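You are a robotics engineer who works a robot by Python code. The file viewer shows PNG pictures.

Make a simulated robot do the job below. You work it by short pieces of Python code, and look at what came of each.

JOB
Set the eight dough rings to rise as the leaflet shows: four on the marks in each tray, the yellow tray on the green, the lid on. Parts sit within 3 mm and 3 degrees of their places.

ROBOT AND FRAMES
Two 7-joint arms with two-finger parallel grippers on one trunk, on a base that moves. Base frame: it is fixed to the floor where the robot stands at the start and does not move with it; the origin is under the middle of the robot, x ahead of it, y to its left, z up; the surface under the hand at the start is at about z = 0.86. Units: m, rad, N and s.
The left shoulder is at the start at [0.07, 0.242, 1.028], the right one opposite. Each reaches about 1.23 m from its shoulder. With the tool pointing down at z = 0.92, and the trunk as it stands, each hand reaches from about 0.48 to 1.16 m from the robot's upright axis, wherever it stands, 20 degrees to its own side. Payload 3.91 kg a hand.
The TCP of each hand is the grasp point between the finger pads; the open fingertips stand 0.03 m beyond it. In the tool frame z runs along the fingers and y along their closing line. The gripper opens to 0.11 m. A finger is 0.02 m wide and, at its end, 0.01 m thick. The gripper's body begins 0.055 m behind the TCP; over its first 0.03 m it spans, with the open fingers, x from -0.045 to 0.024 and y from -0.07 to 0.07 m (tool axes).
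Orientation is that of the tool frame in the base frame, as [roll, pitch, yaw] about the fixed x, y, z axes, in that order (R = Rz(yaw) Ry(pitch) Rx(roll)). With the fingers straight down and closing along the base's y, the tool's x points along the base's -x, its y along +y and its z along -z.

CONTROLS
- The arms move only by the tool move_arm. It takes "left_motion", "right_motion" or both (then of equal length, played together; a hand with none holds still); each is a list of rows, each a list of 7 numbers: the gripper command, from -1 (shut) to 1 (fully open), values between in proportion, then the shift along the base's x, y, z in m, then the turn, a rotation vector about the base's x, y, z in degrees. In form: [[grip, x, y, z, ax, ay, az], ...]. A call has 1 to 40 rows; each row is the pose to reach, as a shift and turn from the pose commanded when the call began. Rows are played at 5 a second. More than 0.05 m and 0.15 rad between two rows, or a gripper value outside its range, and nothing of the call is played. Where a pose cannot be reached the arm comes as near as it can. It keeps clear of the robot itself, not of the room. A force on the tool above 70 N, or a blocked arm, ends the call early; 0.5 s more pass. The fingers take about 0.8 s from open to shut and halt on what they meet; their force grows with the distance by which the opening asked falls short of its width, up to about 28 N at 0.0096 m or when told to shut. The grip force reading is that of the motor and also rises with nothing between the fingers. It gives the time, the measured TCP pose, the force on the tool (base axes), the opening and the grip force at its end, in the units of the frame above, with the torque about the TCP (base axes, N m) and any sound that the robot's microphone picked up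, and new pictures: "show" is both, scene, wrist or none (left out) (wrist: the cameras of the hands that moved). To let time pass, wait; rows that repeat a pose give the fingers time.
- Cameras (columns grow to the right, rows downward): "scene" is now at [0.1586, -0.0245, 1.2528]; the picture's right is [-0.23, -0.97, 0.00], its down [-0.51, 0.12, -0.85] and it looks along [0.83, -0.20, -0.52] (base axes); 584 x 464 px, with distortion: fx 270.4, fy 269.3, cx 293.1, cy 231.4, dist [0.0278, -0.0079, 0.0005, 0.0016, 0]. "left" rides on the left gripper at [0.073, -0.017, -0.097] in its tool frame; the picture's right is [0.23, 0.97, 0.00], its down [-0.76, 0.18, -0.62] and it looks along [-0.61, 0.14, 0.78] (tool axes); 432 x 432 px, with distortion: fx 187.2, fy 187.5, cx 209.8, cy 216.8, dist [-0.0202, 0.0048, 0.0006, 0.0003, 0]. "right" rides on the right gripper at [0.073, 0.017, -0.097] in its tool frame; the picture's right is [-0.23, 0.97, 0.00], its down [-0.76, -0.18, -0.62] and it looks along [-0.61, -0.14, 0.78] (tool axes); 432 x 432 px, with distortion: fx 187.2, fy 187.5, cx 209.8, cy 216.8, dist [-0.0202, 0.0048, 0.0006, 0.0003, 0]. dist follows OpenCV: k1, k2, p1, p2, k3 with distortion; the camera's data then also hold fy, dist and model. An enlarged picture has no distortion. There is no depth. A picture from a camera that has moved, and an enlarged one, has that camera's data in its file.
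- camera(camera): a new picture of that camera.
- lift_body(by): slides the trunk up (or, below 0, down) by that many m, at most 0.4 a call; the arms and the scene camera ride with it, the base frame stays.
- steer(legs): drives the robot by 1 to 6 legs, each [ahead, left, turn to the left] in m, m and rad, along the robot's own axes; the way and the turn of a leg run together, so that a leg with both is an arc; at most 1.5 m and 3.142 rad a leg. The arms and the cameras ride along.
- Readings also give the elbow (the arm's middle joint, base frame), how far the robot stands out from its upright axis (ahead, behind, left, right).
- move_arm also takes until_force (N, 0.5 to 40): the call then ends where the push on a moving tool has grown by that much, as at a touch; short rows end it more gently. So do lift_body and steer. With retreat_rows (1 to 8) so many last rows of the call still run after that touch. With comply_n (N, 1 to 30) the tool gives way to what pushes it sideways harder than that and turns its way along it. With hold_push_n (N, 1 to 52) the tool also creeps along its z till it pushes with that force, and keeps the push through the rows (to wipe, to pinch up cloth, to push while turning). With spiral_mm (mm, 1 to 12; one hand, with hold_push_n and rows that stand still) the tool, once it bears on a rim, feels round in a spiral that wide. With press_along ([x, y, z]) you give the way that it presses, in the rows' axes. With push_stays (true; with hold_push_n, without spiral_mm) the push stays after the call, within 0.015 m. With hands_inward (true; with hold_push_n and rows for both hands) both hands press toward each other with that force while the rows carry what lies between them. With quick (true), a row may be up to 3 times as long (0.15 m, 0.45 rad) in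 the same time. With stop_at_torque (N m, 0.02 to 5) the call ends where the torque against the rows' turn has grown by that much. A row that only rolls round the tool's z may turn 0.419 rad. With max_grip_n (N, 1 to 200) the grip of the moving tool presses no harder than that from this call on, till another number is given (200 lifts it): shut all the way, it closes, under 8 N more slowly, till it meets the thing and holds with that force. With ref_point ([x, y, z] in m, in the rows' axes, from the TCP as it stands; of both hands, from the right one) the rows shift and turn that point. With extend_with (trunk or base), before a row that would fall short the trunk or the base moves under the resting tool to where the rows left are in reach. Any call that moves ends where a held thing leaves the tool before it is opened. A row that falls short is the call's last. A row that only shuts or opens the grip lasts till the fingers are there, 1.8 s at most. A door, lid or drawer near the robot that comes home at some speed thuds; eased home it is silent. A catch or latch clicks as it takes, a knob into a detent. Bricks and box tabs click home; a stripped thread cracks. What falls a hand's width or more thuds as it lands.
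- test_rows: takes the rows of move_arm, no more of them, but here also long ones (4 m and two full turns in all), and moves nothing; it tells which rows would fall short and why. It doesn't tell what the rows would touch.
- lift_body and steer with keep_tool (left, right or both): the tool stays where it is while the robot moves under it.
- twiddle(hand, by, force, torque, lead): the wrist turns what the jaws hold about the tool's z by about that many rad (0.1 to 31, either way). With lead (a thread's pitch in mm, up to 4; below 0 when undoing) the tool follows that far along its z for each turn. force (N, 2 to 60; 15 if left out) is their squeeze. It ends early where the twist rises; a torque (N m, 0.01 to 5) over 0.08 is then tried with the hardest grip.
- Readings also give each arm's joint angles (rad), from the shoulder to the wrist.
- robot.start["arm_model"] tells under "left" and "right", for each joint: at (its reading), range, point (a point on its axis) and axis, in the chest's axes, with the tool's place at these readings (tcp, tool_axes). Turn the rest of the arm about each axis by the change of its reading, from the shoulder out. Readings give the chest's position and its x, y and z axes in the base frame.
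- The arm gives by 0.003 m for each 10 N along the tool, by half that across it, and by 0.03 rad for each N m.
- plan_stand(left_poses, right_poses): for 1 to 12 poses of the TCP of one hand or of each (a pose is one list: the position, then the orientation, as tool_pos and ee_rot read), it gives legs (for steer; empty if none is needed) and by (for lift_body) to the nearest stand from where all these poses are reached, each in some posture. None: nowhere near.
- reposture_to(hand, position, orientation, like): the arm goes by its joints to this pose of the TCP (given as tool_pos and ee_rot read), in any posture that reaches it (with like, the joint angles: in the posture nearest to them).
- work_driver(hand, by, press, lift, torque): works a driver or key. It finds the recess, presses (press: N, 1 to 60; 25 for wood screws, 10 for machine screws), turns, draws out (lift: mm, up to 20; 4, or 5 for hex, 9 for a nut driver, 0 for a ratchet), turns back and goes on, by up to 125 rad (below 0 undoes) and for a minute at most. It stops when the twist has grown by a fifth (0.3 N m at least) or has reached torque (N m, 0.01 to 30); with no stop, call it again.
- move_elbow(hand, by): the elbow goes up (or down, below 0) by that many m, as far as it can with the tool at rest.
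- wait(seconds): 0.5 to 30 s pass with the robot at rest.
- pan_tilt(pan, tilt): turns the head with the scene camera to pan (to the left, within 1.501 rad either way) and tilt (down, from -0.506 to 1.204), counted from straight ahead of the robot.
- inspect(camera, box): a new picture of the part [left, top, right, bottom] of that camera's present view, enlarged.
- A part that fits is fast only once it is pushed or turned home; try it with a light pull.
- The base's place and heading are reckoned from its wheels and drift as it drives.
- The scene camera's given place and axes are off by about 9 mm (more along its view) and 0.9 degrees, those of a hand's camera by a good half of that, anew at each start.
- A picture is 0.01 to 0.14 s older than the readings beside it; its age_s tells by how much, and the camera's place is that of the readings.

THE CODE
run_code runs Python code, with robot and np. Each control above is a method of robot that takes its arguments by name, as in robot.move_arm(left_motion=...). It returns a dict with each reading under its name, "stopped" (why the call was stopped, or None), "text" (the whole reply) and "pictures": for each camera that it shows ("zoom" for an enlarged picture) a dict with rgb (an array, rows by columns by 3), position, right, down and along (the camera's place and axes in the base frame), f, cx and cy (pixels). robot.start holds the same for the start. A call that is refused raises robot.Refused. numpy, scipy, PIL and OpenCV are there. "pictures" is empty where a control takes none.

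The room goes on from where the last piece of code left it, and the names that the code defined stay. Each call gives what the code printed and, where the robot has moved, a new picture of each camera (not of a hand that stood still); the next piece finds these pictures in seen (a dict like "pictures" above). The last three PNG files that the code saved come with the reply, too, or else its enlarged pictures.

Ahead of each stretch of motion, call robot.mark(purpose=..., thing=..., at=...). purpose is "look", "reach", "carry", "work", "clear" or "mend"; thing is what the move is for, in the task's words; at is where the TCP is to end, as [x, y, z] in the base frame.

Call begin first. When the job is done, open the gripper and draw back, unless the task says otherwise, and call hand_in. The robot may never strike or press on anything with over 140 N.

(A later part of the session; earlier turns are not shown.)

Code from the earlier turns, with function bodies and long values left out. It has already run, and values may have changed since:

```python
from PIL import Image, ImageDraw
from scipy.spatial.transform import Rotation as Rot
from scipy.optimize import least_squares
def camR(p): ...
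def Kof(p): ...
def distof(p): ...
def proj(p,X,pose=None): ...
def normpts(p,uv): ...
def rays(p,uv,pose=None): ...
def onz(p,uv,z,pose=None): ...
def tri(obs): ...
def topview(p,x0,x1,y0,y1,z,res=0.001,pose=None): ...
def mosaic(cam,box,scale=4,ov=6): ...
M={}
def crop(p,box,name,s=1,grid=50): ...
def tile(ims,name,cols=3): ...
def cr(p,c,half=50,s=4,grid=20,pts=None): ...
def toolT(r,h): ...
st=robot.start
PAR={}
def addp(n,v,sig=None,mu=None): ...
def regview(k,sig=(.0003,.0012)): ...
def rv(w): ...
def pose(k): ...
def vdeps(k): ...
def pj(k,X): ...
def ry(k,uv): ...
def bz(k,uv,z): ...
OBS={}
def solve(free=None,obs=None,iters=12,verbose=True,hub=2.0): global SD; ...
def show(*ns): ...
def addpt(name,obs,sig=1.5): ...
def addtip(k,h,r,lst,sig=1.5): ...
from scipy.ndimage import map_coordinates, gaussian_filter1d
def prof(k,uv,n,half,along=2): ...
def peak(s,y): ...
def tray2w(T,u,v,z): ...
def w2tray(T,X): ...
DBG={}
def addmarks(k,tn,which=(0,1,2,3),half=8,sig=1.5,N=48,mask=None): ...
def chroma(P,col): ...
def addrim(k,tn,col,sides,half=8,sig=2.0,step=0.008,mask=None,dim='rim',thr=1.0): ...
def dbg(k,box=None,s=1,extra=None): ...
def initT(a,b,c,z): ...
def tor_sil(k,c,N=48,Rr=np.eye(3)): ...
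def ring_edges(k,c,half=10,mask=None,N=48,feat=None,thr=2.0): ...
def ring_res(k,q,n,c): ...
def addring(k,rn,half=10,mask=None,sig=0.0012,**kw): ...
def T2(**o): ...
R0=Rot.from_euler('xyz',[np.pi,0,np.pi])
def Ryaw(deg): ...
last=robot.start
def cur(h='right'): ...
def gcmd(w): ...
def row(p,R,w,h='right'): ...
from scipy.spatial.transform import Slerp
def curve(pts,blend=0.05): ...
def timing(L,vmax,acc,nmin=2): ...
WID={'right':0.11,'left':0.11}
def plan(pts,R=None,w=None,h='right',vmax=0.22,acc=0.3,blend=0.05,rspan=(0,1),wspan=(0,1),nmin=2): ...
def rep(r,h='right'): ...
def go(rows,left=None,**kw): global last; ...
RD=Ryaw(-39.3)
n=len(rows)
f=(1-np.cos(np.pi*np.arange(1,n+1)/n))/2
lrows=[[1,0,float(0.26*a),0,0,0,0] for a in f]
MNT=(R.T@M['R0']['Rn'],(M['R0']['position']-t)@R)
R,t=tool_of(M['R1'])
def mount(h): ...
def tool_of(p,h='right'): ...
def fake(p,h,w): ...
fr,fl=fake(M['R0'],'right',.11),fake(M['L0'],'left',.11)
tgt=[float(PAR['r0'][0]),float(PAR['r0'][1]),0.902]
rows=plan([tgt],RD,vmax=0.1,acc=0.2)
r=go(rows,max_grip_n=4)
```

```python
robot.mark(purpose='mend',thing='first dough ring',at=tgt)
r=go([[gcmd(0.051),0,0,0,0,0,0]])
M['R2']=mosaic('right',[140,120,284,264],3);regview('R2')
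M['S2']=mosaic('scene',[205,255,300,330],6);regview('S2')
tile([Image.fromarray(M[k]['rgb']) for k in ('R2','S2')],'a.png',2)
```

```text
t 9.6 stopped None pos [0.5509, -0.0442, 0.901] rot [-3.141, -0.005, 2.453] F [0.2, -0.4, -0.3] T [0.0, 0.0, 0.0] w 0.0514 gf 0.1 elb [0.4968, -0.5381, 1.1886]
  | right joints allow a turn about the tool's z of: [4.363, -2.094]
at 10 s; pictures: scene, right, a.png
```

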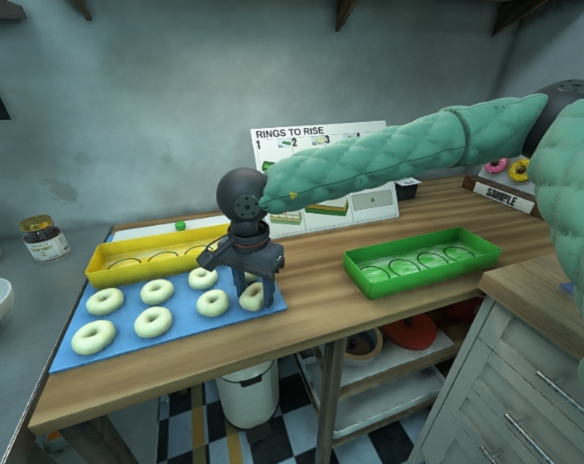

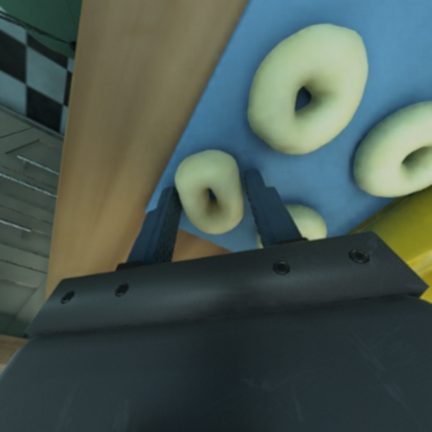

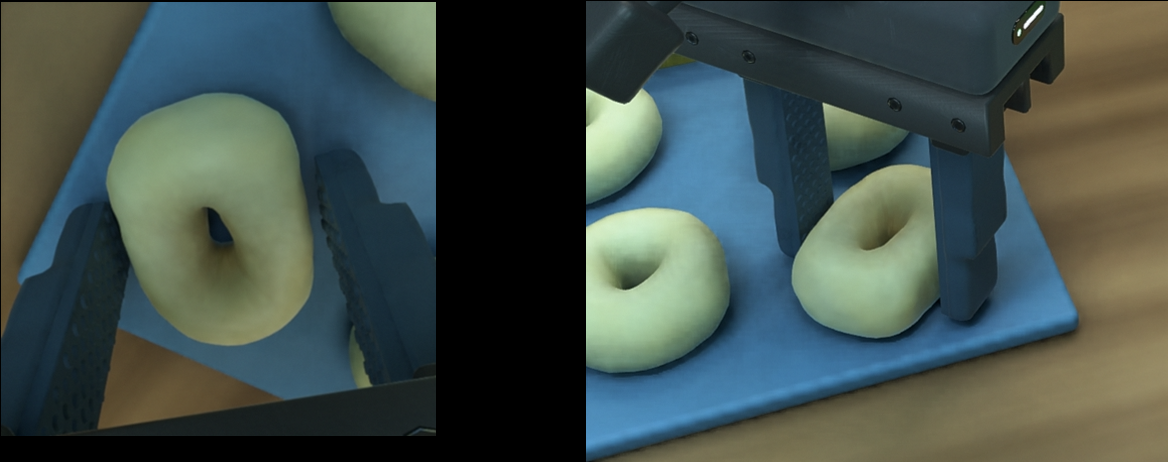

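```python
r=robot.wait(seconds=4);last=r;rep(r)
M['R3']=mosaic('right',[140,120,284,264],3);regview('R3')
M['S3']=mosaic('scene',[205,255,300,330],6);regview('S3')
tile([Image.fromarray(M[k]['rgb']) for k in ('R3','S3')],'a.png',2)
```

```text
t 13.6 stopped None pos [0.5509, -0.0442, 0.901] rot [-3.141, -0.005, 2.453] F [0.7, -0.2, 0.6] T [-0.01, 0.04, 0.02] w 0.0514 gf 0.2 elb [0.4968, -0.5381, 1.1886]
at 14 s; pictures: scene, a.png
```

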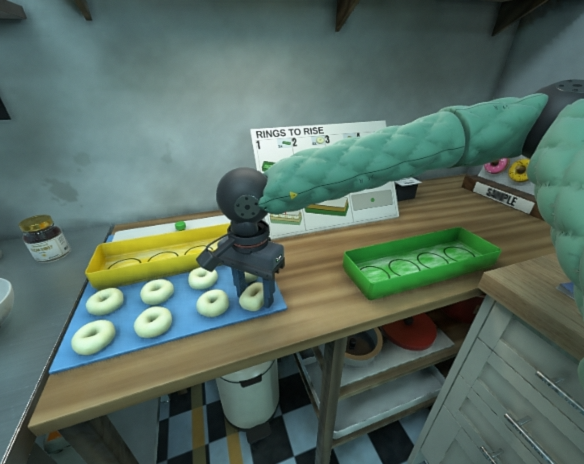

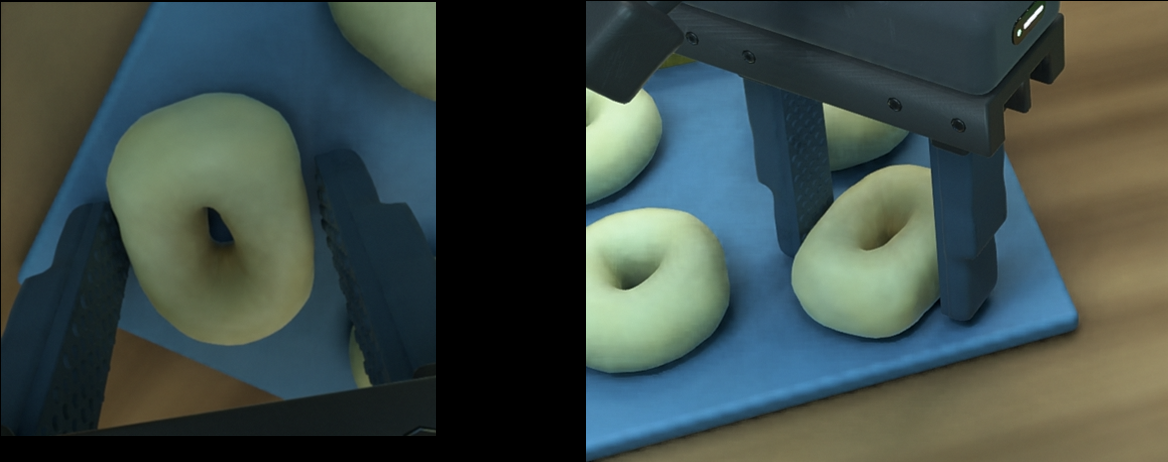

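```python
def outline(k,c,half=60,N=48,mask=None,feat=None,thr=2.0):
    # silhouette along rays from the middle; gives outer points in the ring's mid plane
    uv,n=tor_sil(k,c,N);c2=pj(k,c)[0];n=(uv-c2)/np.linalg.norm(uv-c2,axis=1,keepdims=True)
    s,P=prof(k,uv,n,half);F=P[...,0] if feat is None else feat(P)
    y=-gaussian_filter1d(F,2,axis=1,order=1);o,b,ii=peak(s,y);q=uv+n*o[:,None]
    tg=np.roll(q,-1,0)-np.roll(q,1,0);nn=np.c_[tg[:,1],-tg[:,0]];nn/=np.linalg.norm(nn,axis=1,keepdims=True)
    t,d=ry(k,q);_,d2=ry(k,q+np.c_[-nn[:,1],nn[:,0]]);_,d3=ry(k,q+nn)
    m=np.cross(d,d2);m/=np.linalg.norm(m,axis=1,keepdims=True);m*=np.sign((m*d3).sum(1))[:,None]
    Rm,ra,rb=PAR['tor'];h=np.hypot(m[:,0],m[:,1]);den=np.sqrt((ra*h)**2+(rb*m[:,2])**2)
    zz=c[2]+rb*rb*m[:,2]/den;X=t+d*((zz-t[2])/d[:,2])[:,None]
    X[:,:2]+=m[:,:2]/h[:,None]*(ra-ra*ra*h/den)[:,None];X[:,2]=c[2]
    return q,X
def centroid(X):
    x,y=X[:,0],X[:,1];a=x*np.roll(y,-1)-np.roll(x,-1)*y
    return np.array([((x+np.roll(x,-1))*a).sum(),((y+np.roll(y,-1))*a).sum()])/(3*a.sum())
def diam(X):
    c=centroid(X);d=X[:,:2]-c;th=np.degrees(np.arctan2(d[:,1],d[:,0]));r=np.hypot(*d.T)
    A=np.arange(0,180,15)-39.3
    return c,{int(a):round(1000*float(np.interp(a,th,r,period=360)+np.interp(a+180,th,r,period=360)),1) for a in A}
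q,X=outline('R3',PAR['r0'],40);print(diam(X),tool_of(M['R3'])[1])
q1,X1=outline('R1',PAR['r0'],20);print(diam(X1))
im=Image.new('RGB',(500,500),'white');d=ImageDraw.Draw(im)
for XX,c in [(X,'red'),(X1,'blue')]:
    d.polygon([(250-(p[1]-PAR['r0'][1])*6000,250-(p[0]-PAR['r0'][0])*6000) for p in XX],outline=c)
tile([dbg('R3',extra=q),im],'a.png',2)
```

```text
(array([ 0.5509, -0.0447]), {-39: 66.2, -24: 65.7, -9: 63.5, 5: 59.3, 20: 51.7, 35: 47.6, 50: 46.2, 65: 47.8, 80: 52.1, 95: 58.8, 110: 63.8, 125: 66.1}) [ 0.5503 -0.0442  0.9018]
(array([ 0.5498, -0.0441]), {-39: 59.2, -24: 59.3, -9: 59.6, 5: 59.4, 20: 58.8, 35: 58.7, 50: 58.7, 65: 58.8, 80: 58.6, 95: 59.2, 110: 59.7, 125: 59.4})
at 14 s; pictures: a.png
```

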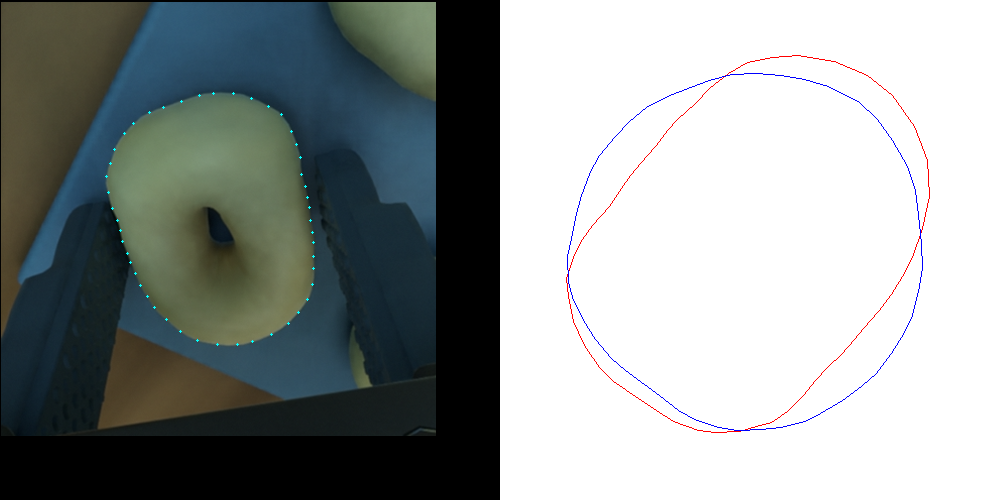

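```python
RD2=Ryaw(-129.3)
c=[0.5509,-0.0447]
robot.mark(purpose='mend',thing='first dough ring',at=c+[0.902])
rows=[row(c+[0.908],RD,0.064),row(c+[0.922],RD,0.075)]
f=(1-np.cos(np.pi*np.arange(1,19)/18))/2
for a in f: rows.append(row(c+[0.932+0.006*np.sin(np.pi*a)],Ryaw(-39.3-90*a),0.082))
for z in (0.922,0.911,0.904,0.902): rows.append(row(c+[z],RD2,0.082))
for w in (0.07,0.062,0.055,0.0485): rows.append(row(c+[0.902],RD2,w))
print(robot.test_rows(right_motion=rows)['text'])
r=go(rows)
M['R4']=mosaic('right',[140,120,284,264],3);regview('R4')
M['S4']=mosaic('scene',[205,255,300,330],6);regview('S4')
q,X=outline('R4',np.r_[c,PAR['r0'][2]],40);print(diam(X),tool_of(M['R4'])[1])
tile([dbg('R4',extra=q),dbg('S4')],'a.png',2)
```

```text
every row is in reach
t 21.3 stopped None pos [0.5511, -0.0455, 0.9037] rot [3.141, 0.009, 0.89] F [0.6, 0.3, -0.8] T [-0.03, -0.01, 0.0] w 0.0483 gf 1.9 elb [0.4799, -0.5209, 1.2458]
  | right joints allow a turn about the tool's z of: [2.793, -3.665]
(array([ 0.5478, -0.0436]), {-39: 51.0, -24: 53.5, -9: 60.8, 5: 68.1, 20: 58.0, 35: 56.3, 50: 55.9, 65: 56.9, 80: 58.5, 95: 59.9, 110: 55.9, 125: 51.7}) [ 0.5498 -0.0443  0.9026]
at 21 s; pictures: scene, right, a.png
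```

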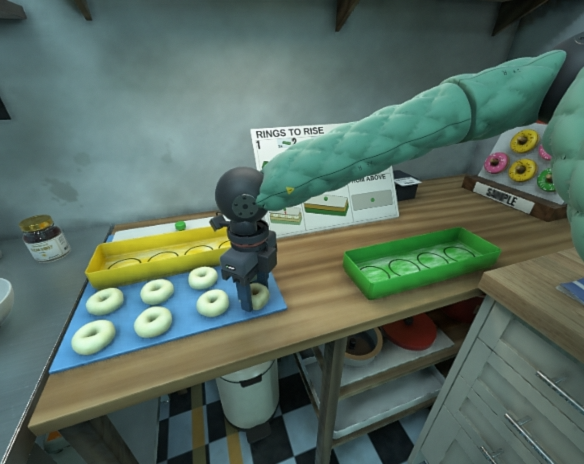

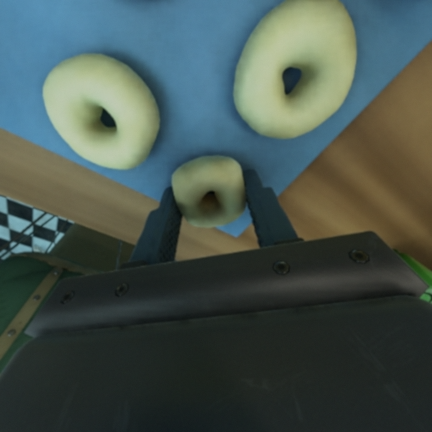

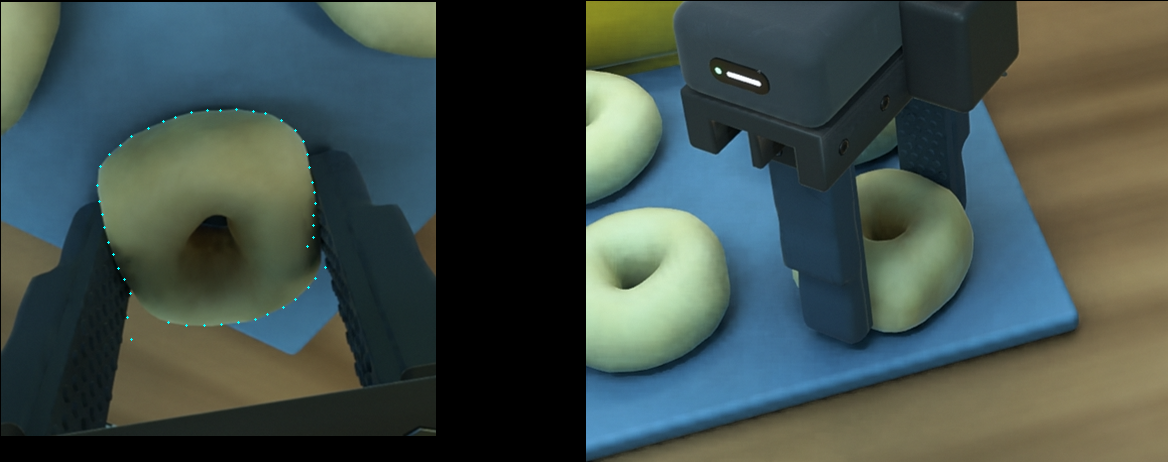

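```python
M['R4']=mosaic('right',[30,0,370,180],3);regview('R4')
for hf in (22,12):
    print([addring('R4',f'r{i}',hf) for i in (1,4)]);solve(verbose=0.7)
show('r1','r4','G','Y','mk','m_right','v_R4','v_R1')
def markpos(tn,i): 
    T=PAR[tn];return tray2w(T,(i-1.5)*PAR['mk'][0],0,T[3])[0]
m=markpos('G',0);p0,_=cur()
robot.mark(purpose='carry',thing='first dough ring to its mark in the green tray',at=[float(m[0]),float(m[1]),0.906])
rows=plan([[p0[0],p0[1],0.98],[m[0],m[1],0.98],[m[0],m[1],0.918]],RD,vmax=0.2,acc=0.2,blend=0.05,rspan=(0.06,0.85))
print(len(rows),robot.test_rows(right_motion=rows)['text'])
r=go(rows)
```

```text
[48, 40]
{'tip_right_S0': 0.72, 'tip_left_S0': 2.37}
[48, 39]
{'tip_right_S0': 0.72, 'tip_left_S0': 2.37}
r1 [0.5529 0.0345 0.8782] +- [0.0003 0.0002 0.0008]
r4 [ 0.6299 -0.0362  0.8783] +- [0.0004 0.0003 0.0009]
G [ 0.572  -0.4256  0.0984  0.8701] +- [0.0005 0.0005 0.0013 0.0008]
Y [0.726  0.109  0.0988 0.878 ] +- [0.0005 0.0003 0.0016 0.001 ]
mk [0.0799 0.0324] +- [0.0001 0.    ]
m_right [-0.0009  0.0016  0.0019  0.0063 -0.0018  0.0068] +- [0.0003 0.0006 0.0007 0.0022 0.0016 0.0014]
v_R4 [ 0.0002  0.0003  0.0001 -0.0005  0.0004  0.0002] +- [0.0003 0.0003 0.0003 0.0012 0.0011 0.0012]
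v_R1 [ 0.0001  0.0002  0.     -0.0005  0.0002  0.0004] +- [0.0003 0.0002 0.0003 0.0011 0.0011 0.0011]
21 every row is in reach
t 26.4 stopped None pos [0.5829, -0.5453, 0.9182] rot [3.139, -0.008, 2.449] F [-0.6, -0.8, -0.6] T [0.02, -0.02, 0.01] w 0.0473 gf 0.3 elb [0.1417, -0.7758, 1.0517]
  | right joints allow a turn about the tool's z of: [4.887, -1.047]
at 26 s; pictures: scene, right, 113_zoom.png, 114_zoom.png, 115_zoom.png
```

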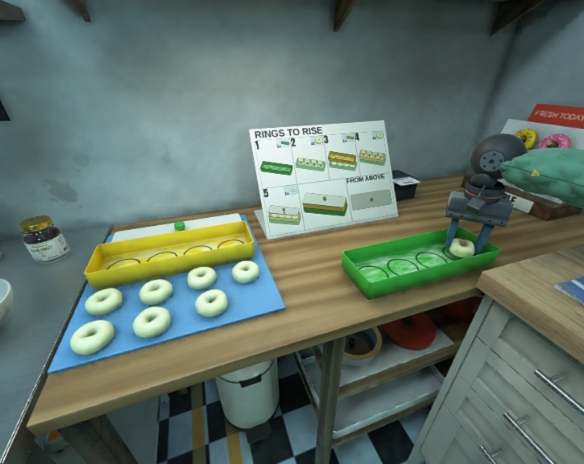

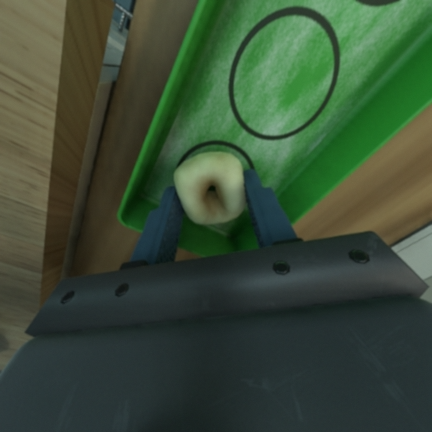

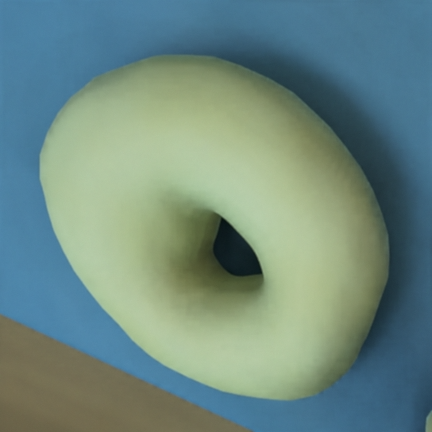

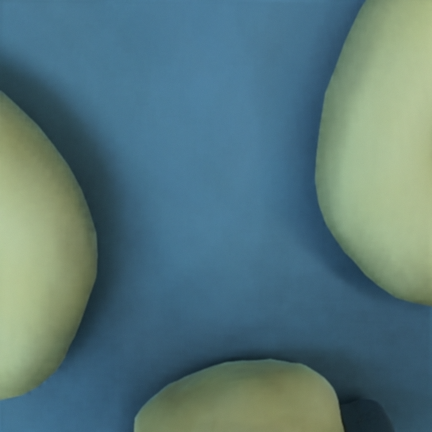

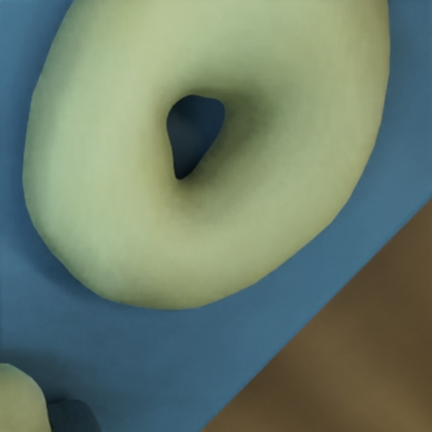

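```python
M['R5']=mosaic('right',[110,0,380,260],3);regview('R5')
M['S5']=mosaic('scene',[335,205,510,305],5);regview('S5')
print(rays(M['R5'],[[0,0]])[0])
def away(k,c,rad):
    c2=pj(k,c)[0];R=rad*M[k]['f']/((c-pose(k)[1])@pose(k)[0][:,2])
    return lambda q:np.linalg.norm(q-c2,axis=1)>R
Rt,tt=tool_of(M['R5']);hc=tt+Rt@[0,0,0.024]
for hf in (16,8):
    print(addmarks('R5','G',(0,1),half=hf,sig=2.5),addmarks('S5','G',(1,2,3),half=hf),addrim('R5','G','G',['-v'],hf,sig=3),addrim('S5','G','G',['+v','-u'],hf,mask=away('S5',hc,0.07)))
    solve(verbose=0.7)
show('G','mk','rim','m_right','v_R5','v_S5')
addp('h0',hc)
for hf in (22,16):
    print(addring('R5','h0',hf),addring('S5','h0',hf));solve(free=['h0'],verbose=0.1)
print('tool',tt,'ring',PAR['h0'],'in tool',(PAR['h0']-tt)@Rt,'mark',markpos('G',0))
q,X=outline('R5',PAR['h0'],24);print(diam(X))
tile([dbg('R5',extra=q),dbg('S5')],'a.png',2)
```

```text
[ 0.5361 -0.4856  1.015 ]
60 85 15 34
{'tip_right_S0': 0.78, 'tip_left_S0': 2.72, 'mk_G_R5': 1.02}
56 85 15 35
{'tip_right_S0': 0.78, 'tip_left_S0': 2.71, 'mk_G_R5': 0.87}
G [ 0.5726 -0.4251  0.0999  0.8705] +- [0.0003 0.0003 0.0009 0.0008]
mk [0.0798 0.0324] +- [0.0001 0.    ]
rim [0.1696 0.0573 0.0379] +- [0.0002 0.0001 0.0001]
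m_right [-0.0011  0.0015  0.0019  0.0055 -0.0001  0.006 ] +- [0.0003 0.0005 0.0006 0.002  0.0014 0.0012]
v_R5 [-0.0003 -0.      0.0001 -0.     -0.0004 -0.0009] +- [0.0003 0.0003 0.0003 0.0011 0.0011 0.0011]
v_S5 [-0.      0.     -0.      0.0001  0.0001  0.0001] +- [0.0003 0.0003 0.0003 0.0008 0.0008 0.001 ]
42 48
{'rg_h0_R5': 1.55, 'rg_h0_S5': 3.38}
39 43
{'rg_h0_R5': 1.13, 'rg_h0_S5': 2.4}
tool [ 0.581  -0.5446  0.9171] ring [ 0.5822 -0.543   0.8895] in tool [-0.0001  0.002   0.0276] mark [ 0.5845 -0.5441  0.8705]
(array([ 0.5807, -0.5438]), {-39: 56.4, -24: 57.3, -9: 59.1, 5: 59.9, 20: 54.7, 35: 51.9, 50: 59.1, 65: 52.3, 80: 56.8, 95: 60.0, 110: 59.2, 125: 57.1})
at 26 s; pictures: a.png
```

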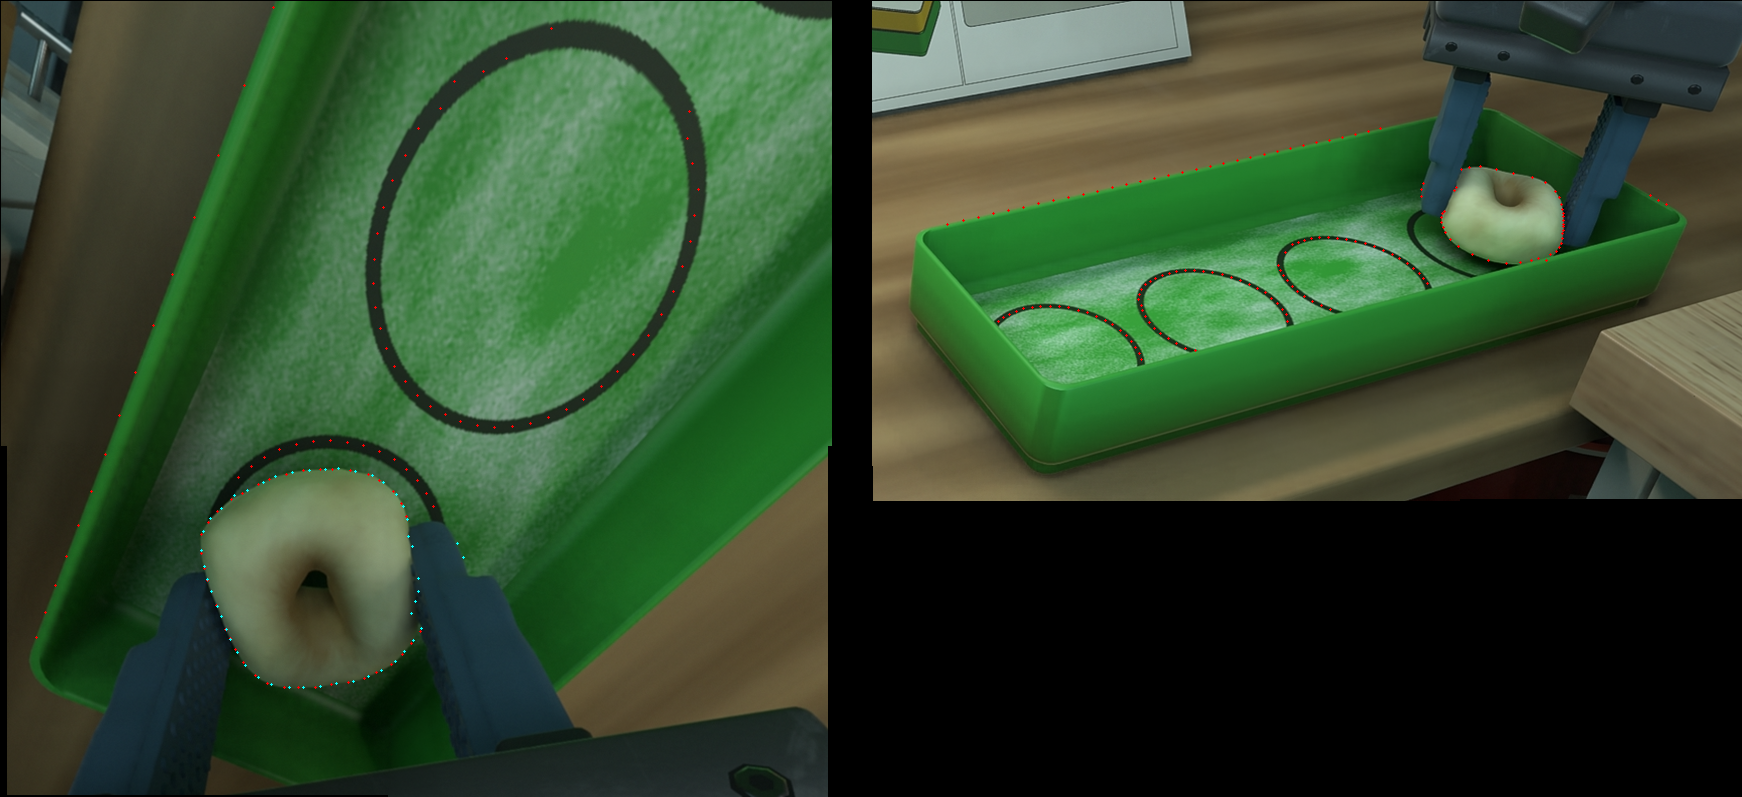

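```python
def sil_edges(k,c,half,N=72,thr=1.2):
    uv,n=tor_sil(k,c,N);c2=pj(k,c)[0]
    d=uv-c2;th=np.arctan2(d[:,1],d[:,0]);A=np.linspace(-np.pi,np.pi,N,endpoint=False)
    n=np.c_[np.cos(A),np.sin(A)];uv=c2+n*np.interp(A,th,np.hypot(*d.T),period=2*np.pi)[:,None]
    s,P=prof(k,uv,n,half);F=np.sqrt(P[...,0]+5)*20
    y=np.sqrt(np.clip(-gaussian_filter1d(F,2,axis=1,order=1),0,None))
    # smooth closed path through the strongest edges
    Y=np.vstack([y,y,y]);pen=0.02*(s[:,None]-s[None,:])**2;D=Y[0];B=[]
    for j in range(1,len(Y)):
        E=D[None,:]-pen;B.append(E.argmax(1));D=E.max(1)+Y[j]
    i=[D.argmax()]
    for b in B[::-1]: i.append(b[i[-1]])
    i=np.array(i[::-1])[N:2*N];q=uv+n*s[i][:,None]
    tg=np.roll(q,-2,0)-np.roll(q,2,0);nn=np.c_[tg[:,1],-tg[:,0]];nn/=np.linalg.norm(nn,axis=1,keepdims=True)
    ok=y[np.arange(N),i]**2>thr
    return q[ok],nn[ok]
def planes(k,q,n):
    t,d=ry(k,q);_,d2=ry(k,q+np.c_[-n[:,1],n[:,0]]);_,d3=ry(k,q+n)
    m=np.cross(d,d2);m/=np.linalg.norm(m,axis=1,keepdims=True);m*=np.sign((m*d3).sum(1))[:,None]
    return t,m
def fitring(views,c,zsig=0.004,masks={},name='h',halfm=0.007):
    c=np.array(c,float);z0=c[2]
    for it in range(2):
        D=[]
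        for k in views:
            half=halfm*M[k]['f']/((c-pose(k)[1])@pose(k)[0][:,2])
            q,n=sil_edges(k,c,half)
            if k in masks: ok=masks[k](q);q,n=q[ok],n[ok]
            DBG[f'rg_{name}_{k}']=q;D.append(planes(k,q,n))
        def f(x):
            Rm,ra,rb=PAR['tor'];out=[]
            for t,m in D:
                h=np.hypot(m[:,0],m[:,1]);a=np.arctan2(m[:,1],m[:,0])
                out.append((m@(x[:3]-t)+(Rm+x[3]+x[4]*np.cos(2*a)+x[5]*np.sin(2*a)+x[6]*np.cos(4*a)+x[7]*np.sin(4*a))*h+np.sqrt((ra*h)**2+(rb*m[:,2])**2))/0.001)
            return np.r_[np.concatenate(out),np.repeat((x[2]-z0)/zsig/10,100),x[3:]/0.003]
        s=least_squares(f,np.r_[c,np.zeros(5)],loss='cauchy',x_scale=0.001);c=s.x[:3]
    rr=f(s.x)[:-105]
    print(f'  ring {name}: {c} diam {2000*(PAR["tor"][:2].sum()+s.x[3]):.1f} +-{2000*np.hypot(s.x[4],s.x[5]):.1f} med res {np.median(np.abs(rr)):.2f}')
    return c
for k in ['rg_h0_R5','rg_h0_S5']: OBS.pop(k,None);DBG.pop(k,None)
c=fitring(['R5','S5'],hc);print((c-tt)@Rt,markpos('G',0)-c)
c2=fitring(['R5'],hc,zsig=0.0001);print((c2-tt)@Rt,markpos('G',0)-c2)
tile([dbg('R5',(150,400,500,750),1.3),dbg('S5',(520,120,740,300),2.4)],'a.png',2)
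```

```text
ring h: [ 0.58   -0.5439  0.8906] diam 56.4 +-3.2 med res 0.34
[ 0.001  -0.0002  0.0266] [ 0.0045 -0.0002 -0.0201]
  ring h: [ 0.5791 -0.5428  0.8931] diam 55.2 +-2.7 med res 0.24
[0.0024 0.0001 0.024 ] [ 0.0055 -0.0014 -0.0227]
at 26 s; pictures: a.png
```

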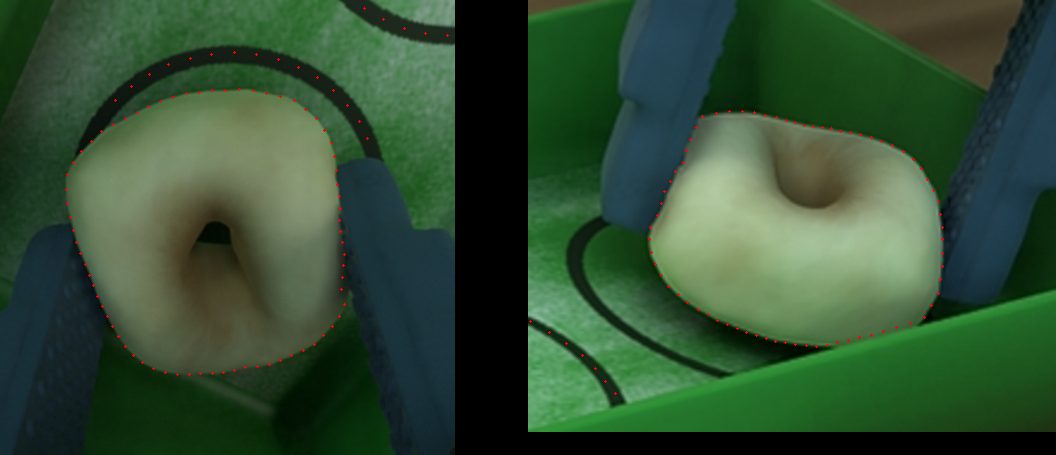

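```python
E=lambda e:Rot.from_euler('xyz',e)
Rc=R0
for Rt_,me in [(RD,[-3.14,-0.002,-3.141]),(RD,[-3.142,0.005,2.458]),(RD2,[-3.141,-0.005,2.453]),(RD,[3.141,0.009,0.89])]:
    Rc=Rt_*E(me).inv()*Rc
print(Rc.as_euler('xyz'),RD.as_euler('xyz'))
CMD=[np.array([0.5824,-0.5446,0.9172]),Rc]
def cur(h='right'): return CMD[0].copy(),CMD[1]
def go(rows,**kw):
    global last
    r=robot.move_arm(right_motion=rows,**kw);last=r;WID['right']=(rows[-1][0]+1)*0.055
    if r['stopped'] is None:
        CMD[0]=CMD[0]+np.array(rows[-1][1:4]);CMD[1]=Rot.from_rotvec(rows[-1][4:],degrees=True)*CMD[1]
    else:
        CMD[0]=np.array(r['right_tool_pos']);CMD[1]=E(r['right_ee_rot'])
    rep(r);print('  cmd',CMD[0]);return r
def rep(r,h='right'):
    print('t',r['t'],'stopped',r['stopped'],'pos',r[h+'_tool_pos'],'rot',r[h+'_ee_rot'],'F',r[h+'_ft_force'],'T',r[h+'_ft_torque'],'w',r[h+'_gripper_width'],'gf',r[h+'_finger_force'],'elb',r[h+'_elbow'])
    for l in r['text'].split('\n'):
        if not l.startswith(('t:','left_','right_','trunk','robot x','stands','chest','head','right joints','left joints')): print('  |',l)
def fl(p): return [float(x) for x in p]
p=CMD[0]+[0.004,-0.0002,-0.0115]
rows=[row(p+[-0.002,0,0.009],RD,0.0485),row(p+[0,0,0.005],RD,0.0485),row(p+[0,0,0.002],RD,0.0485),row(p,RD,0.0485),row(p,RD,0.058),row(p,RD,0.07)]
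robot.mark(purpose='carry',thing='first dough ring to its mark in the green tray',at=fl(p))
r=go(rows)
NV=[5]
def look(tn='G',rbox=[110,0,380,260],sbox=[335,205,510,305]):
    NV[0]+=1;a,b=f'R{NV[0]}',f'S{NV[0]}'
    M[a]=mosaic('right',rbox,3);regview(a,(.0006,.0015));M[b]=mosaic('scene',sbox,5);regview(b,(.0005,.0012))
    return a,b
def local(a,b,tn,i,col=None,sm=None):
    col=col or tn[0];Rt,tt=tool_of(M[a]);hc=tt+Rt@[0,0,0.024]
    for hf in (14,10):
        n=(addmarks(a,tn,range(i,min(4,i+2)),half=hf,sig=3,N=72),addrim(a,tn,col,['-v'],hf,sig=3,step=.004),addmarks(b,tn,range(i+1,4),half=hf),addrim(b,tn,col,['+v','-u'],hf,mask=away(b,hc,0.075)))
        solve(free=['v_'+a,'v_'+b],verbose=False)
    print('  n',n,PAR['v_'+a],PAR['v_'+b],'tool',tt)
    return Rt,tt,hc
def pic(a,b,c,name='a.png'):
    u=pj(a,c)[0];v=pj(b,c)[0]
    tile([dbg(a,(int(u[0])-190,int(u[1])-210,int(u[0])+190,int(u[1])+170),1),dbg(b,(int(v[0])-127,int(v[1])-127,int(v[0])+127,int(v[1])+127),1.5)],name,2)
a,b=look();local(a,b,'G',0)
m=markpos('G',0)+[0,0,0.011];c=fitring([a,b],m);print('off',c-m);c=fitring([a],m,zsig=.0001);print('off',c-m);pic(a,b,c)
```

```text
[ 3.1405 -0.007   2.4503] [3.1416 0.     2.4557]
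t 28.3 stopped None pos [0.5875, -0.5448, 0.9067] rot [-3.141, -0.003, 2.455] F [-0.5, 0.4, 0.4] T [-0.03, 0.0, -0.01] w 0.0696 gf 0.0 elb [0.1429, -0.7797, 1.0505]
  cmd [ 0.5864 -0.5448  0.9057]
  n (86, 23, 85, 34) [-0.0007  0.0003  0.0002 -0.0006 -0.0003 -0.0005] [-0.     -0.     -0.      0.0001  0.0001  0.0001] tool [ 0.5851 -0.5426  0.9065]
  ring h: [ 0.5844 -0.5426  0.8834] diam 57.4 +-0.5 med res 0.25
off [-0.0002  0.0016  0.002 ]
  ring h: [ 0.585  -0.5436  0.8815] diam 58.3 +-0.3 med res 0.16
off [0.0004 0.0006 0.    ]
at 28 s; pictures: scene, right, a.png
```

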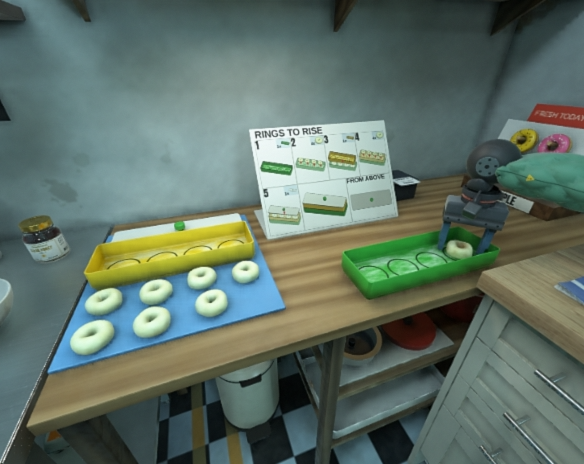

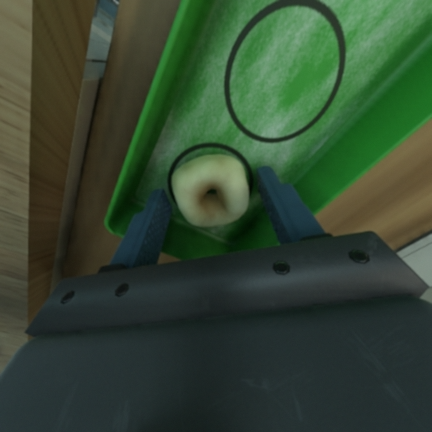

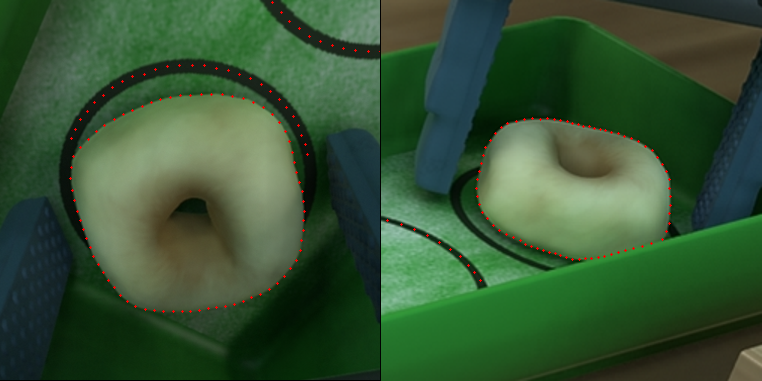

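```python
ORD=['first','second','third','fourth','fifth','sixth','seventh','eighth']
def fetch(n,rn,ztop=0.975,w=0.0515,R=None):
    R=RD if R is None else R
    p0,_=cur();t=np.r_[PAR[rn][:2],0.900]
    rows=plan([[p0[0],p0[1],ztop],[t[0],t[1],ztop-0.01],t],R,0.076,vmax=0.22,acc=0.2,blend=0.05,wspan=(0.2,0.22),rspan=(.15,.85))
    rows+=[row(t,R,0.063),row(t,R,w)]
    robot.mark(purpose='reach',thing=ORD[n]+' dough ring',at=fl(t))
    return go(rows)
r=fetch(1,'r1')
z=robot.inspect(camera='right',box=[140,120,284,264])
```

```text
t 36.3 stopped None pos [0.5525, 0.0335, 0.8988] rot [-3.14, -0.001, 2.452] F [0.5, 0.0, 0.5] T [0.02, -0.02, 0.01] w 0.0514 gf 0.3 elb [0.5342, -0.4493, 1.2229]
  cmd [0.5529 0.0344 0.9   ]
at 36 s; pictures: scene, right, 138_zoom.png
```

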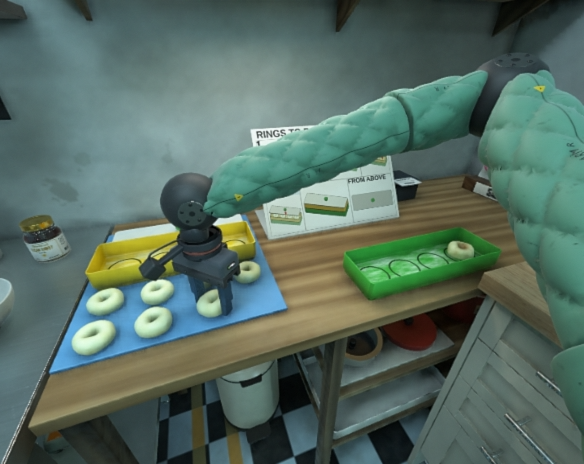

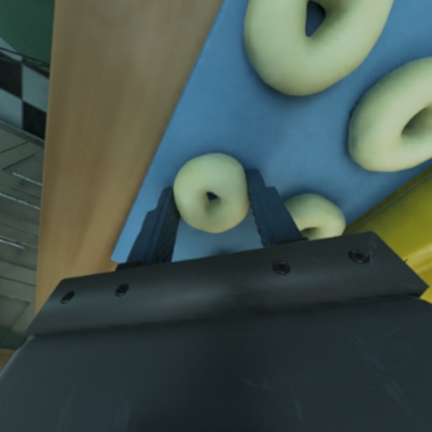

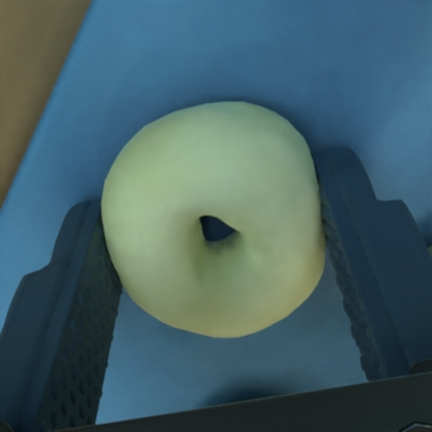

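```python
M['Ra']=mosaic('right',[140,120,284,264],3);regview('Ra')
Rt,tt=tool_of(M['Ra']);c=fitring(['Ra'],PAR['r1'],zsig=.0001);print(tt,(c-tt)@Rt)
m=markpos('G',1)
robot.mark(purpose='carry',thing='second dough ring to its mark in the green tray',at=fl([m[0],m[1],0.904]))
r=go(plan([CMD[0]+[0,0,0.02]],RD,acc=0.15))
M['Rb']=mosaic('right',[140,120,284,264],3);regview('Rb')
M['Sb']=mosaic('scene',[165,255,260,330],6);regview('Sb')
Rt,tt=tool_of(M['Rb']);c=fitring(['Rb'],tt+Rt@[0,0,.022],zsig=.0001);print(tt,(c-tt)@Rt)
tile([dbg('Rb'),dbg('Sb')],'a.png',2)
```

```text
ring h: [0.5524 0.0353 0.8785] diam 58.8 +-3.5 med res 0.35
[0.5516 0.0355 0.8995] [-0.0007  0.0004  0.021 ]
t 37.4 stopped None pos [0.5524, 0.0336, 0.9203] rot [-3.138, -0.003, 2.455] F [-0.9, 0.4, -0.5] T [-0.02, -0.01, 0.0] w 0.0514 gf 0.4 elb [0.5258, -0.4569, 1.2307]
  cmd [0.5529 0.0344 0.92  ]
  ring h: [0.5514 0.0359 0.8975] diam 57.5 +-2.8 med res 0.32
[0.5515 0.0356 0.9195] [0.0002 0.0003 0.022 ]
at 37 s; pictures: scene, right, a.png
```

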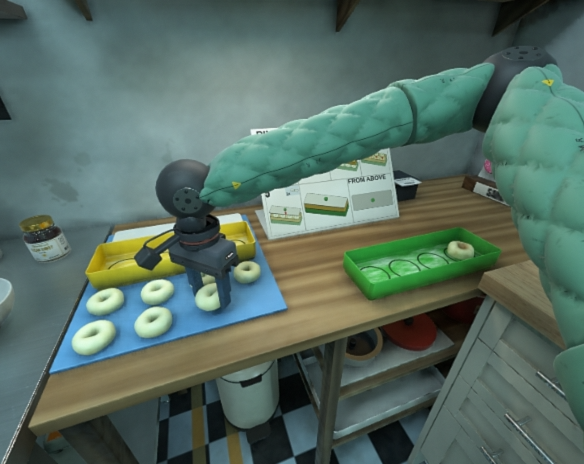

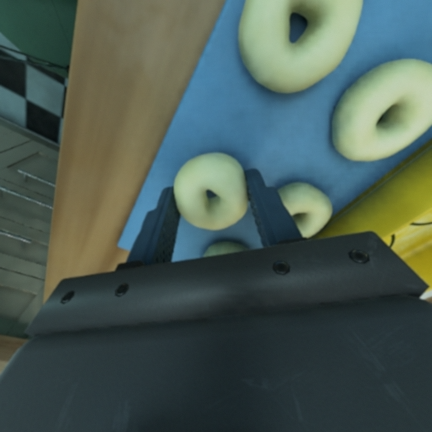

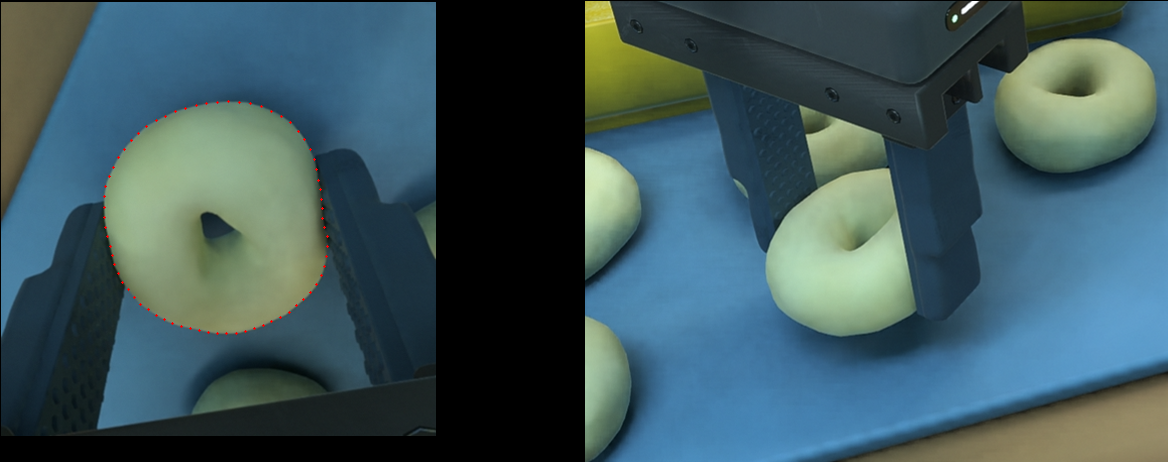

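```python
BIAS=np.array([0.0012,-0.001,0])
def carry(n,tn,i,ztop=0.98):
    global HOV
    m=markpos(tn,i);p0,_=cur();t=m+BIAS+[0,0,0.046]
    robot.mark(purpose='carry',thing=f'{ORD[n]} dough ring to its mark in the {"green" if tn[0]=="G" else "yellow"} tray',at=fl(t-[0,0,0.012]))
    r=go(plan([[p0[0],p0[1],ztop],[t[0],t[1],ztop],t],RD,vmax=0.2,acc=0.18,blend=0.05))
    a,b=look();Rt,tt,hc=local(a,b,tn,i)
    c=fitring([a,b],hc);print('in tool',(c-tt)@Rt,'to go',m+[0,0,0.011]-c);pic(a,b,c)
    HOV=m+[0,0,0.011]-c
carry(1,'G',1)
```

```text
t 42.6 stopped None pos [0.5771, -0.4683, 0.9164] rot [-3.141, -0.001, 2.454] F [0.0, -0.1, -0.2] T [-0.01, -0.01, -0.04] w 0.0514 gf 0.3 elb [0.1755, -0.7687, 1.072]
  cmd [ 0.5778 -0.4657  0.9165]
  n (90, 28, 55, 38) [-0.0009  0.0002  0.0006 -0.0005 -0.0004 -0.0015] [-0.0001  0.     -0.0001  0.0001  0.0002  0.0001] tool [ 0.5773 -0.4648  0.9166]
  ring h: [ 0.5771 -0.4662  0.8875] diam 58.2 +-3.1 med res 0.36
in tool [-0.0008 -0.0011  0.0291] to go [-0.0005  0.0014 -0.0061]
at 43 s; pictures: scene, right, a.png
```

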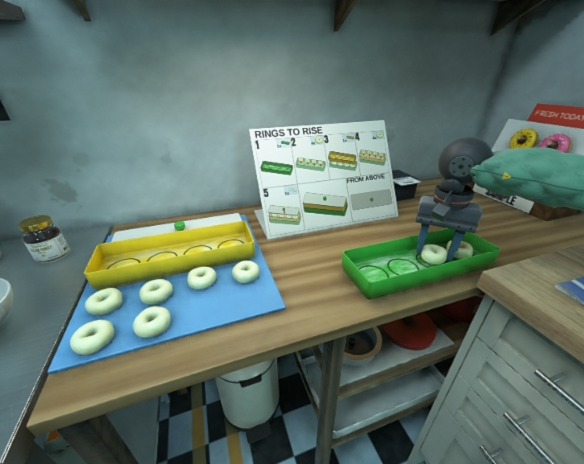

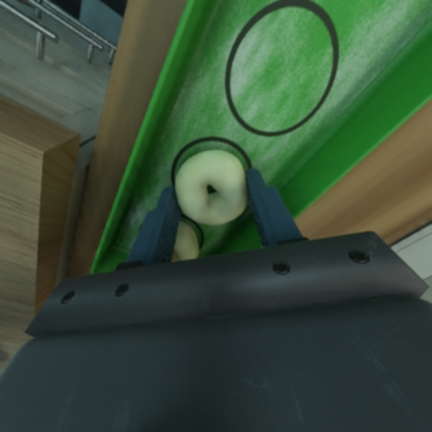

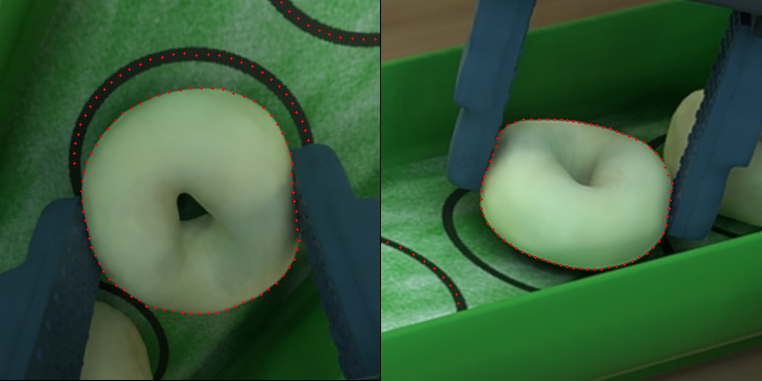

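```python
def setdown(tn,i,d=None):
    d=HOV if d is None else np.array(d);w=WID['right'];p0=CMD[0];p=p0+d+[0,0,-0.0015]
    rows=[row(p0+(p-p0)*[.7,.7,.3],RD,w),row(p0+(p-p0)*[1,1,.75],RD,w),row(p,RD,w),row(p,RD,0.06),row(p,RD,0.07)]
    r=go(rows)
    a,b=look();local(a,b,tn,i)
    m=markpos(tn,i)+[0,0,0.011];c=fitring([a],m,zsig=.0001);print('off',c-m);c=fitring([a,b],m);print('off',c-m);pic(a,b,c)
setdown('G',1,[-0.0005,0.0011,-0.006])
```

```text
t 43.9 stopped None pos [0.5783, -0.465, 0.9093] rot [-3.139, -0.003, 2.454] F [0.8, 0.8, 0.0] T [-0.02, 0.01, -0.02] w 0.0697 gf 0.1 elb [0.1781, -0.7728, 1.071]
  cmd [ 0.5773 -0.4646  0.909 ]
  n (88, 24, 54, 35) [-0.0006 -0.0001 -0.0012  0.0008  0.0007 -0.002 ] [ 0.     -0.      0.      0.0001  0.0001  0.0002] tool [ 0.5777 -0.4641  0.9084]
  ring h: [ 0.5773 -0.4643  0.8815] diam 59.1 +-1.3 med res 0.34
off [0.0007 0.0005 0.    ]
  ring h: [ 0.5766 -0.4637  0.883 ] diam 58.3 +-1.6 med res 0.30
off [0.     0.0011 0.0015]
at 44 s; pictures: scene, right, a.png
```

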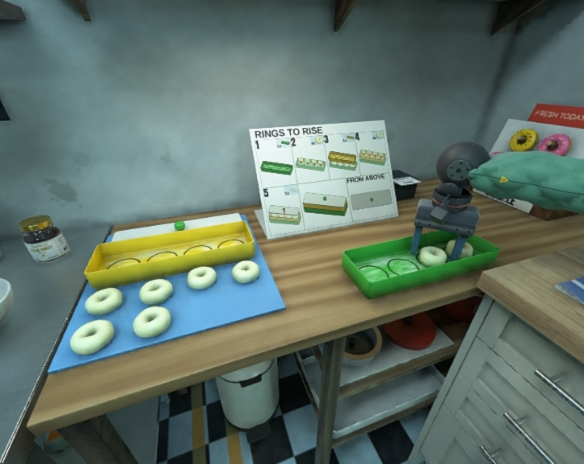

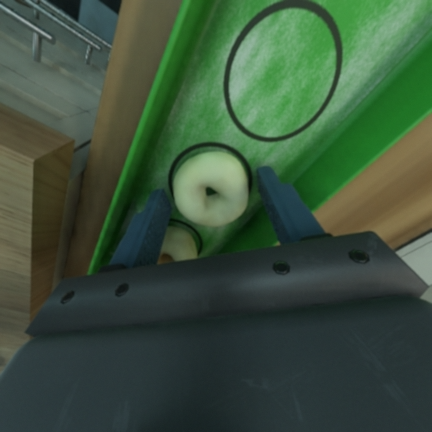

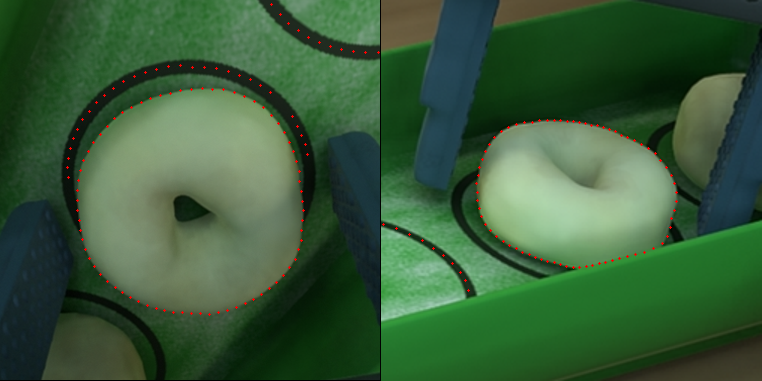

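```python
r=fetch(2,'r2',w=0.049)
assert r['stopped'] is None
carry(2,'G',2)
```

```text
t 51.5 stopped None pos [0.5329, 0.1353, 0.9002] rot [-3.138, 0.0, 2.454] F [-0.5, 1.1, 0.6] T [0.05, -0.01, 0.0] w 0.0487 gf 1.2 elb [0.5584, -0.3463, 1.2362]
  cmd [0.5321 0.1349 0.9   ]
t 56.8 stopped None pos [0.5703, -0.3856, 0.9168] rot [-3.138, 0.0, 2.454] F [0.7, 0.8, -1.4] T [-0.01, 0.02, 0.01] w 0.0482 gf 0.9 elb [0.2301, -0.7569, 1.0972]
  cmd [ 0.5698 -0.3864  0.9165]
  n (89, 28, 21, 35) [-0.0001  0.0003  0.0003 -0.0005 -0.0005  0.0008] [-0.      0.      0.     -0.     -0.0001  0.0001] tool [ 0.5688 -0.3856  0.916 ]
  ring h: [ 0.5683 -0.3853  0.8909] diam 58.2 +-5.3 med res 0.46
in tool [0.0007 0.     0.0251] to go [ 0.0004 -0.0001 -0.0095]
at 57 s; pictures: scene, right, a.png
```

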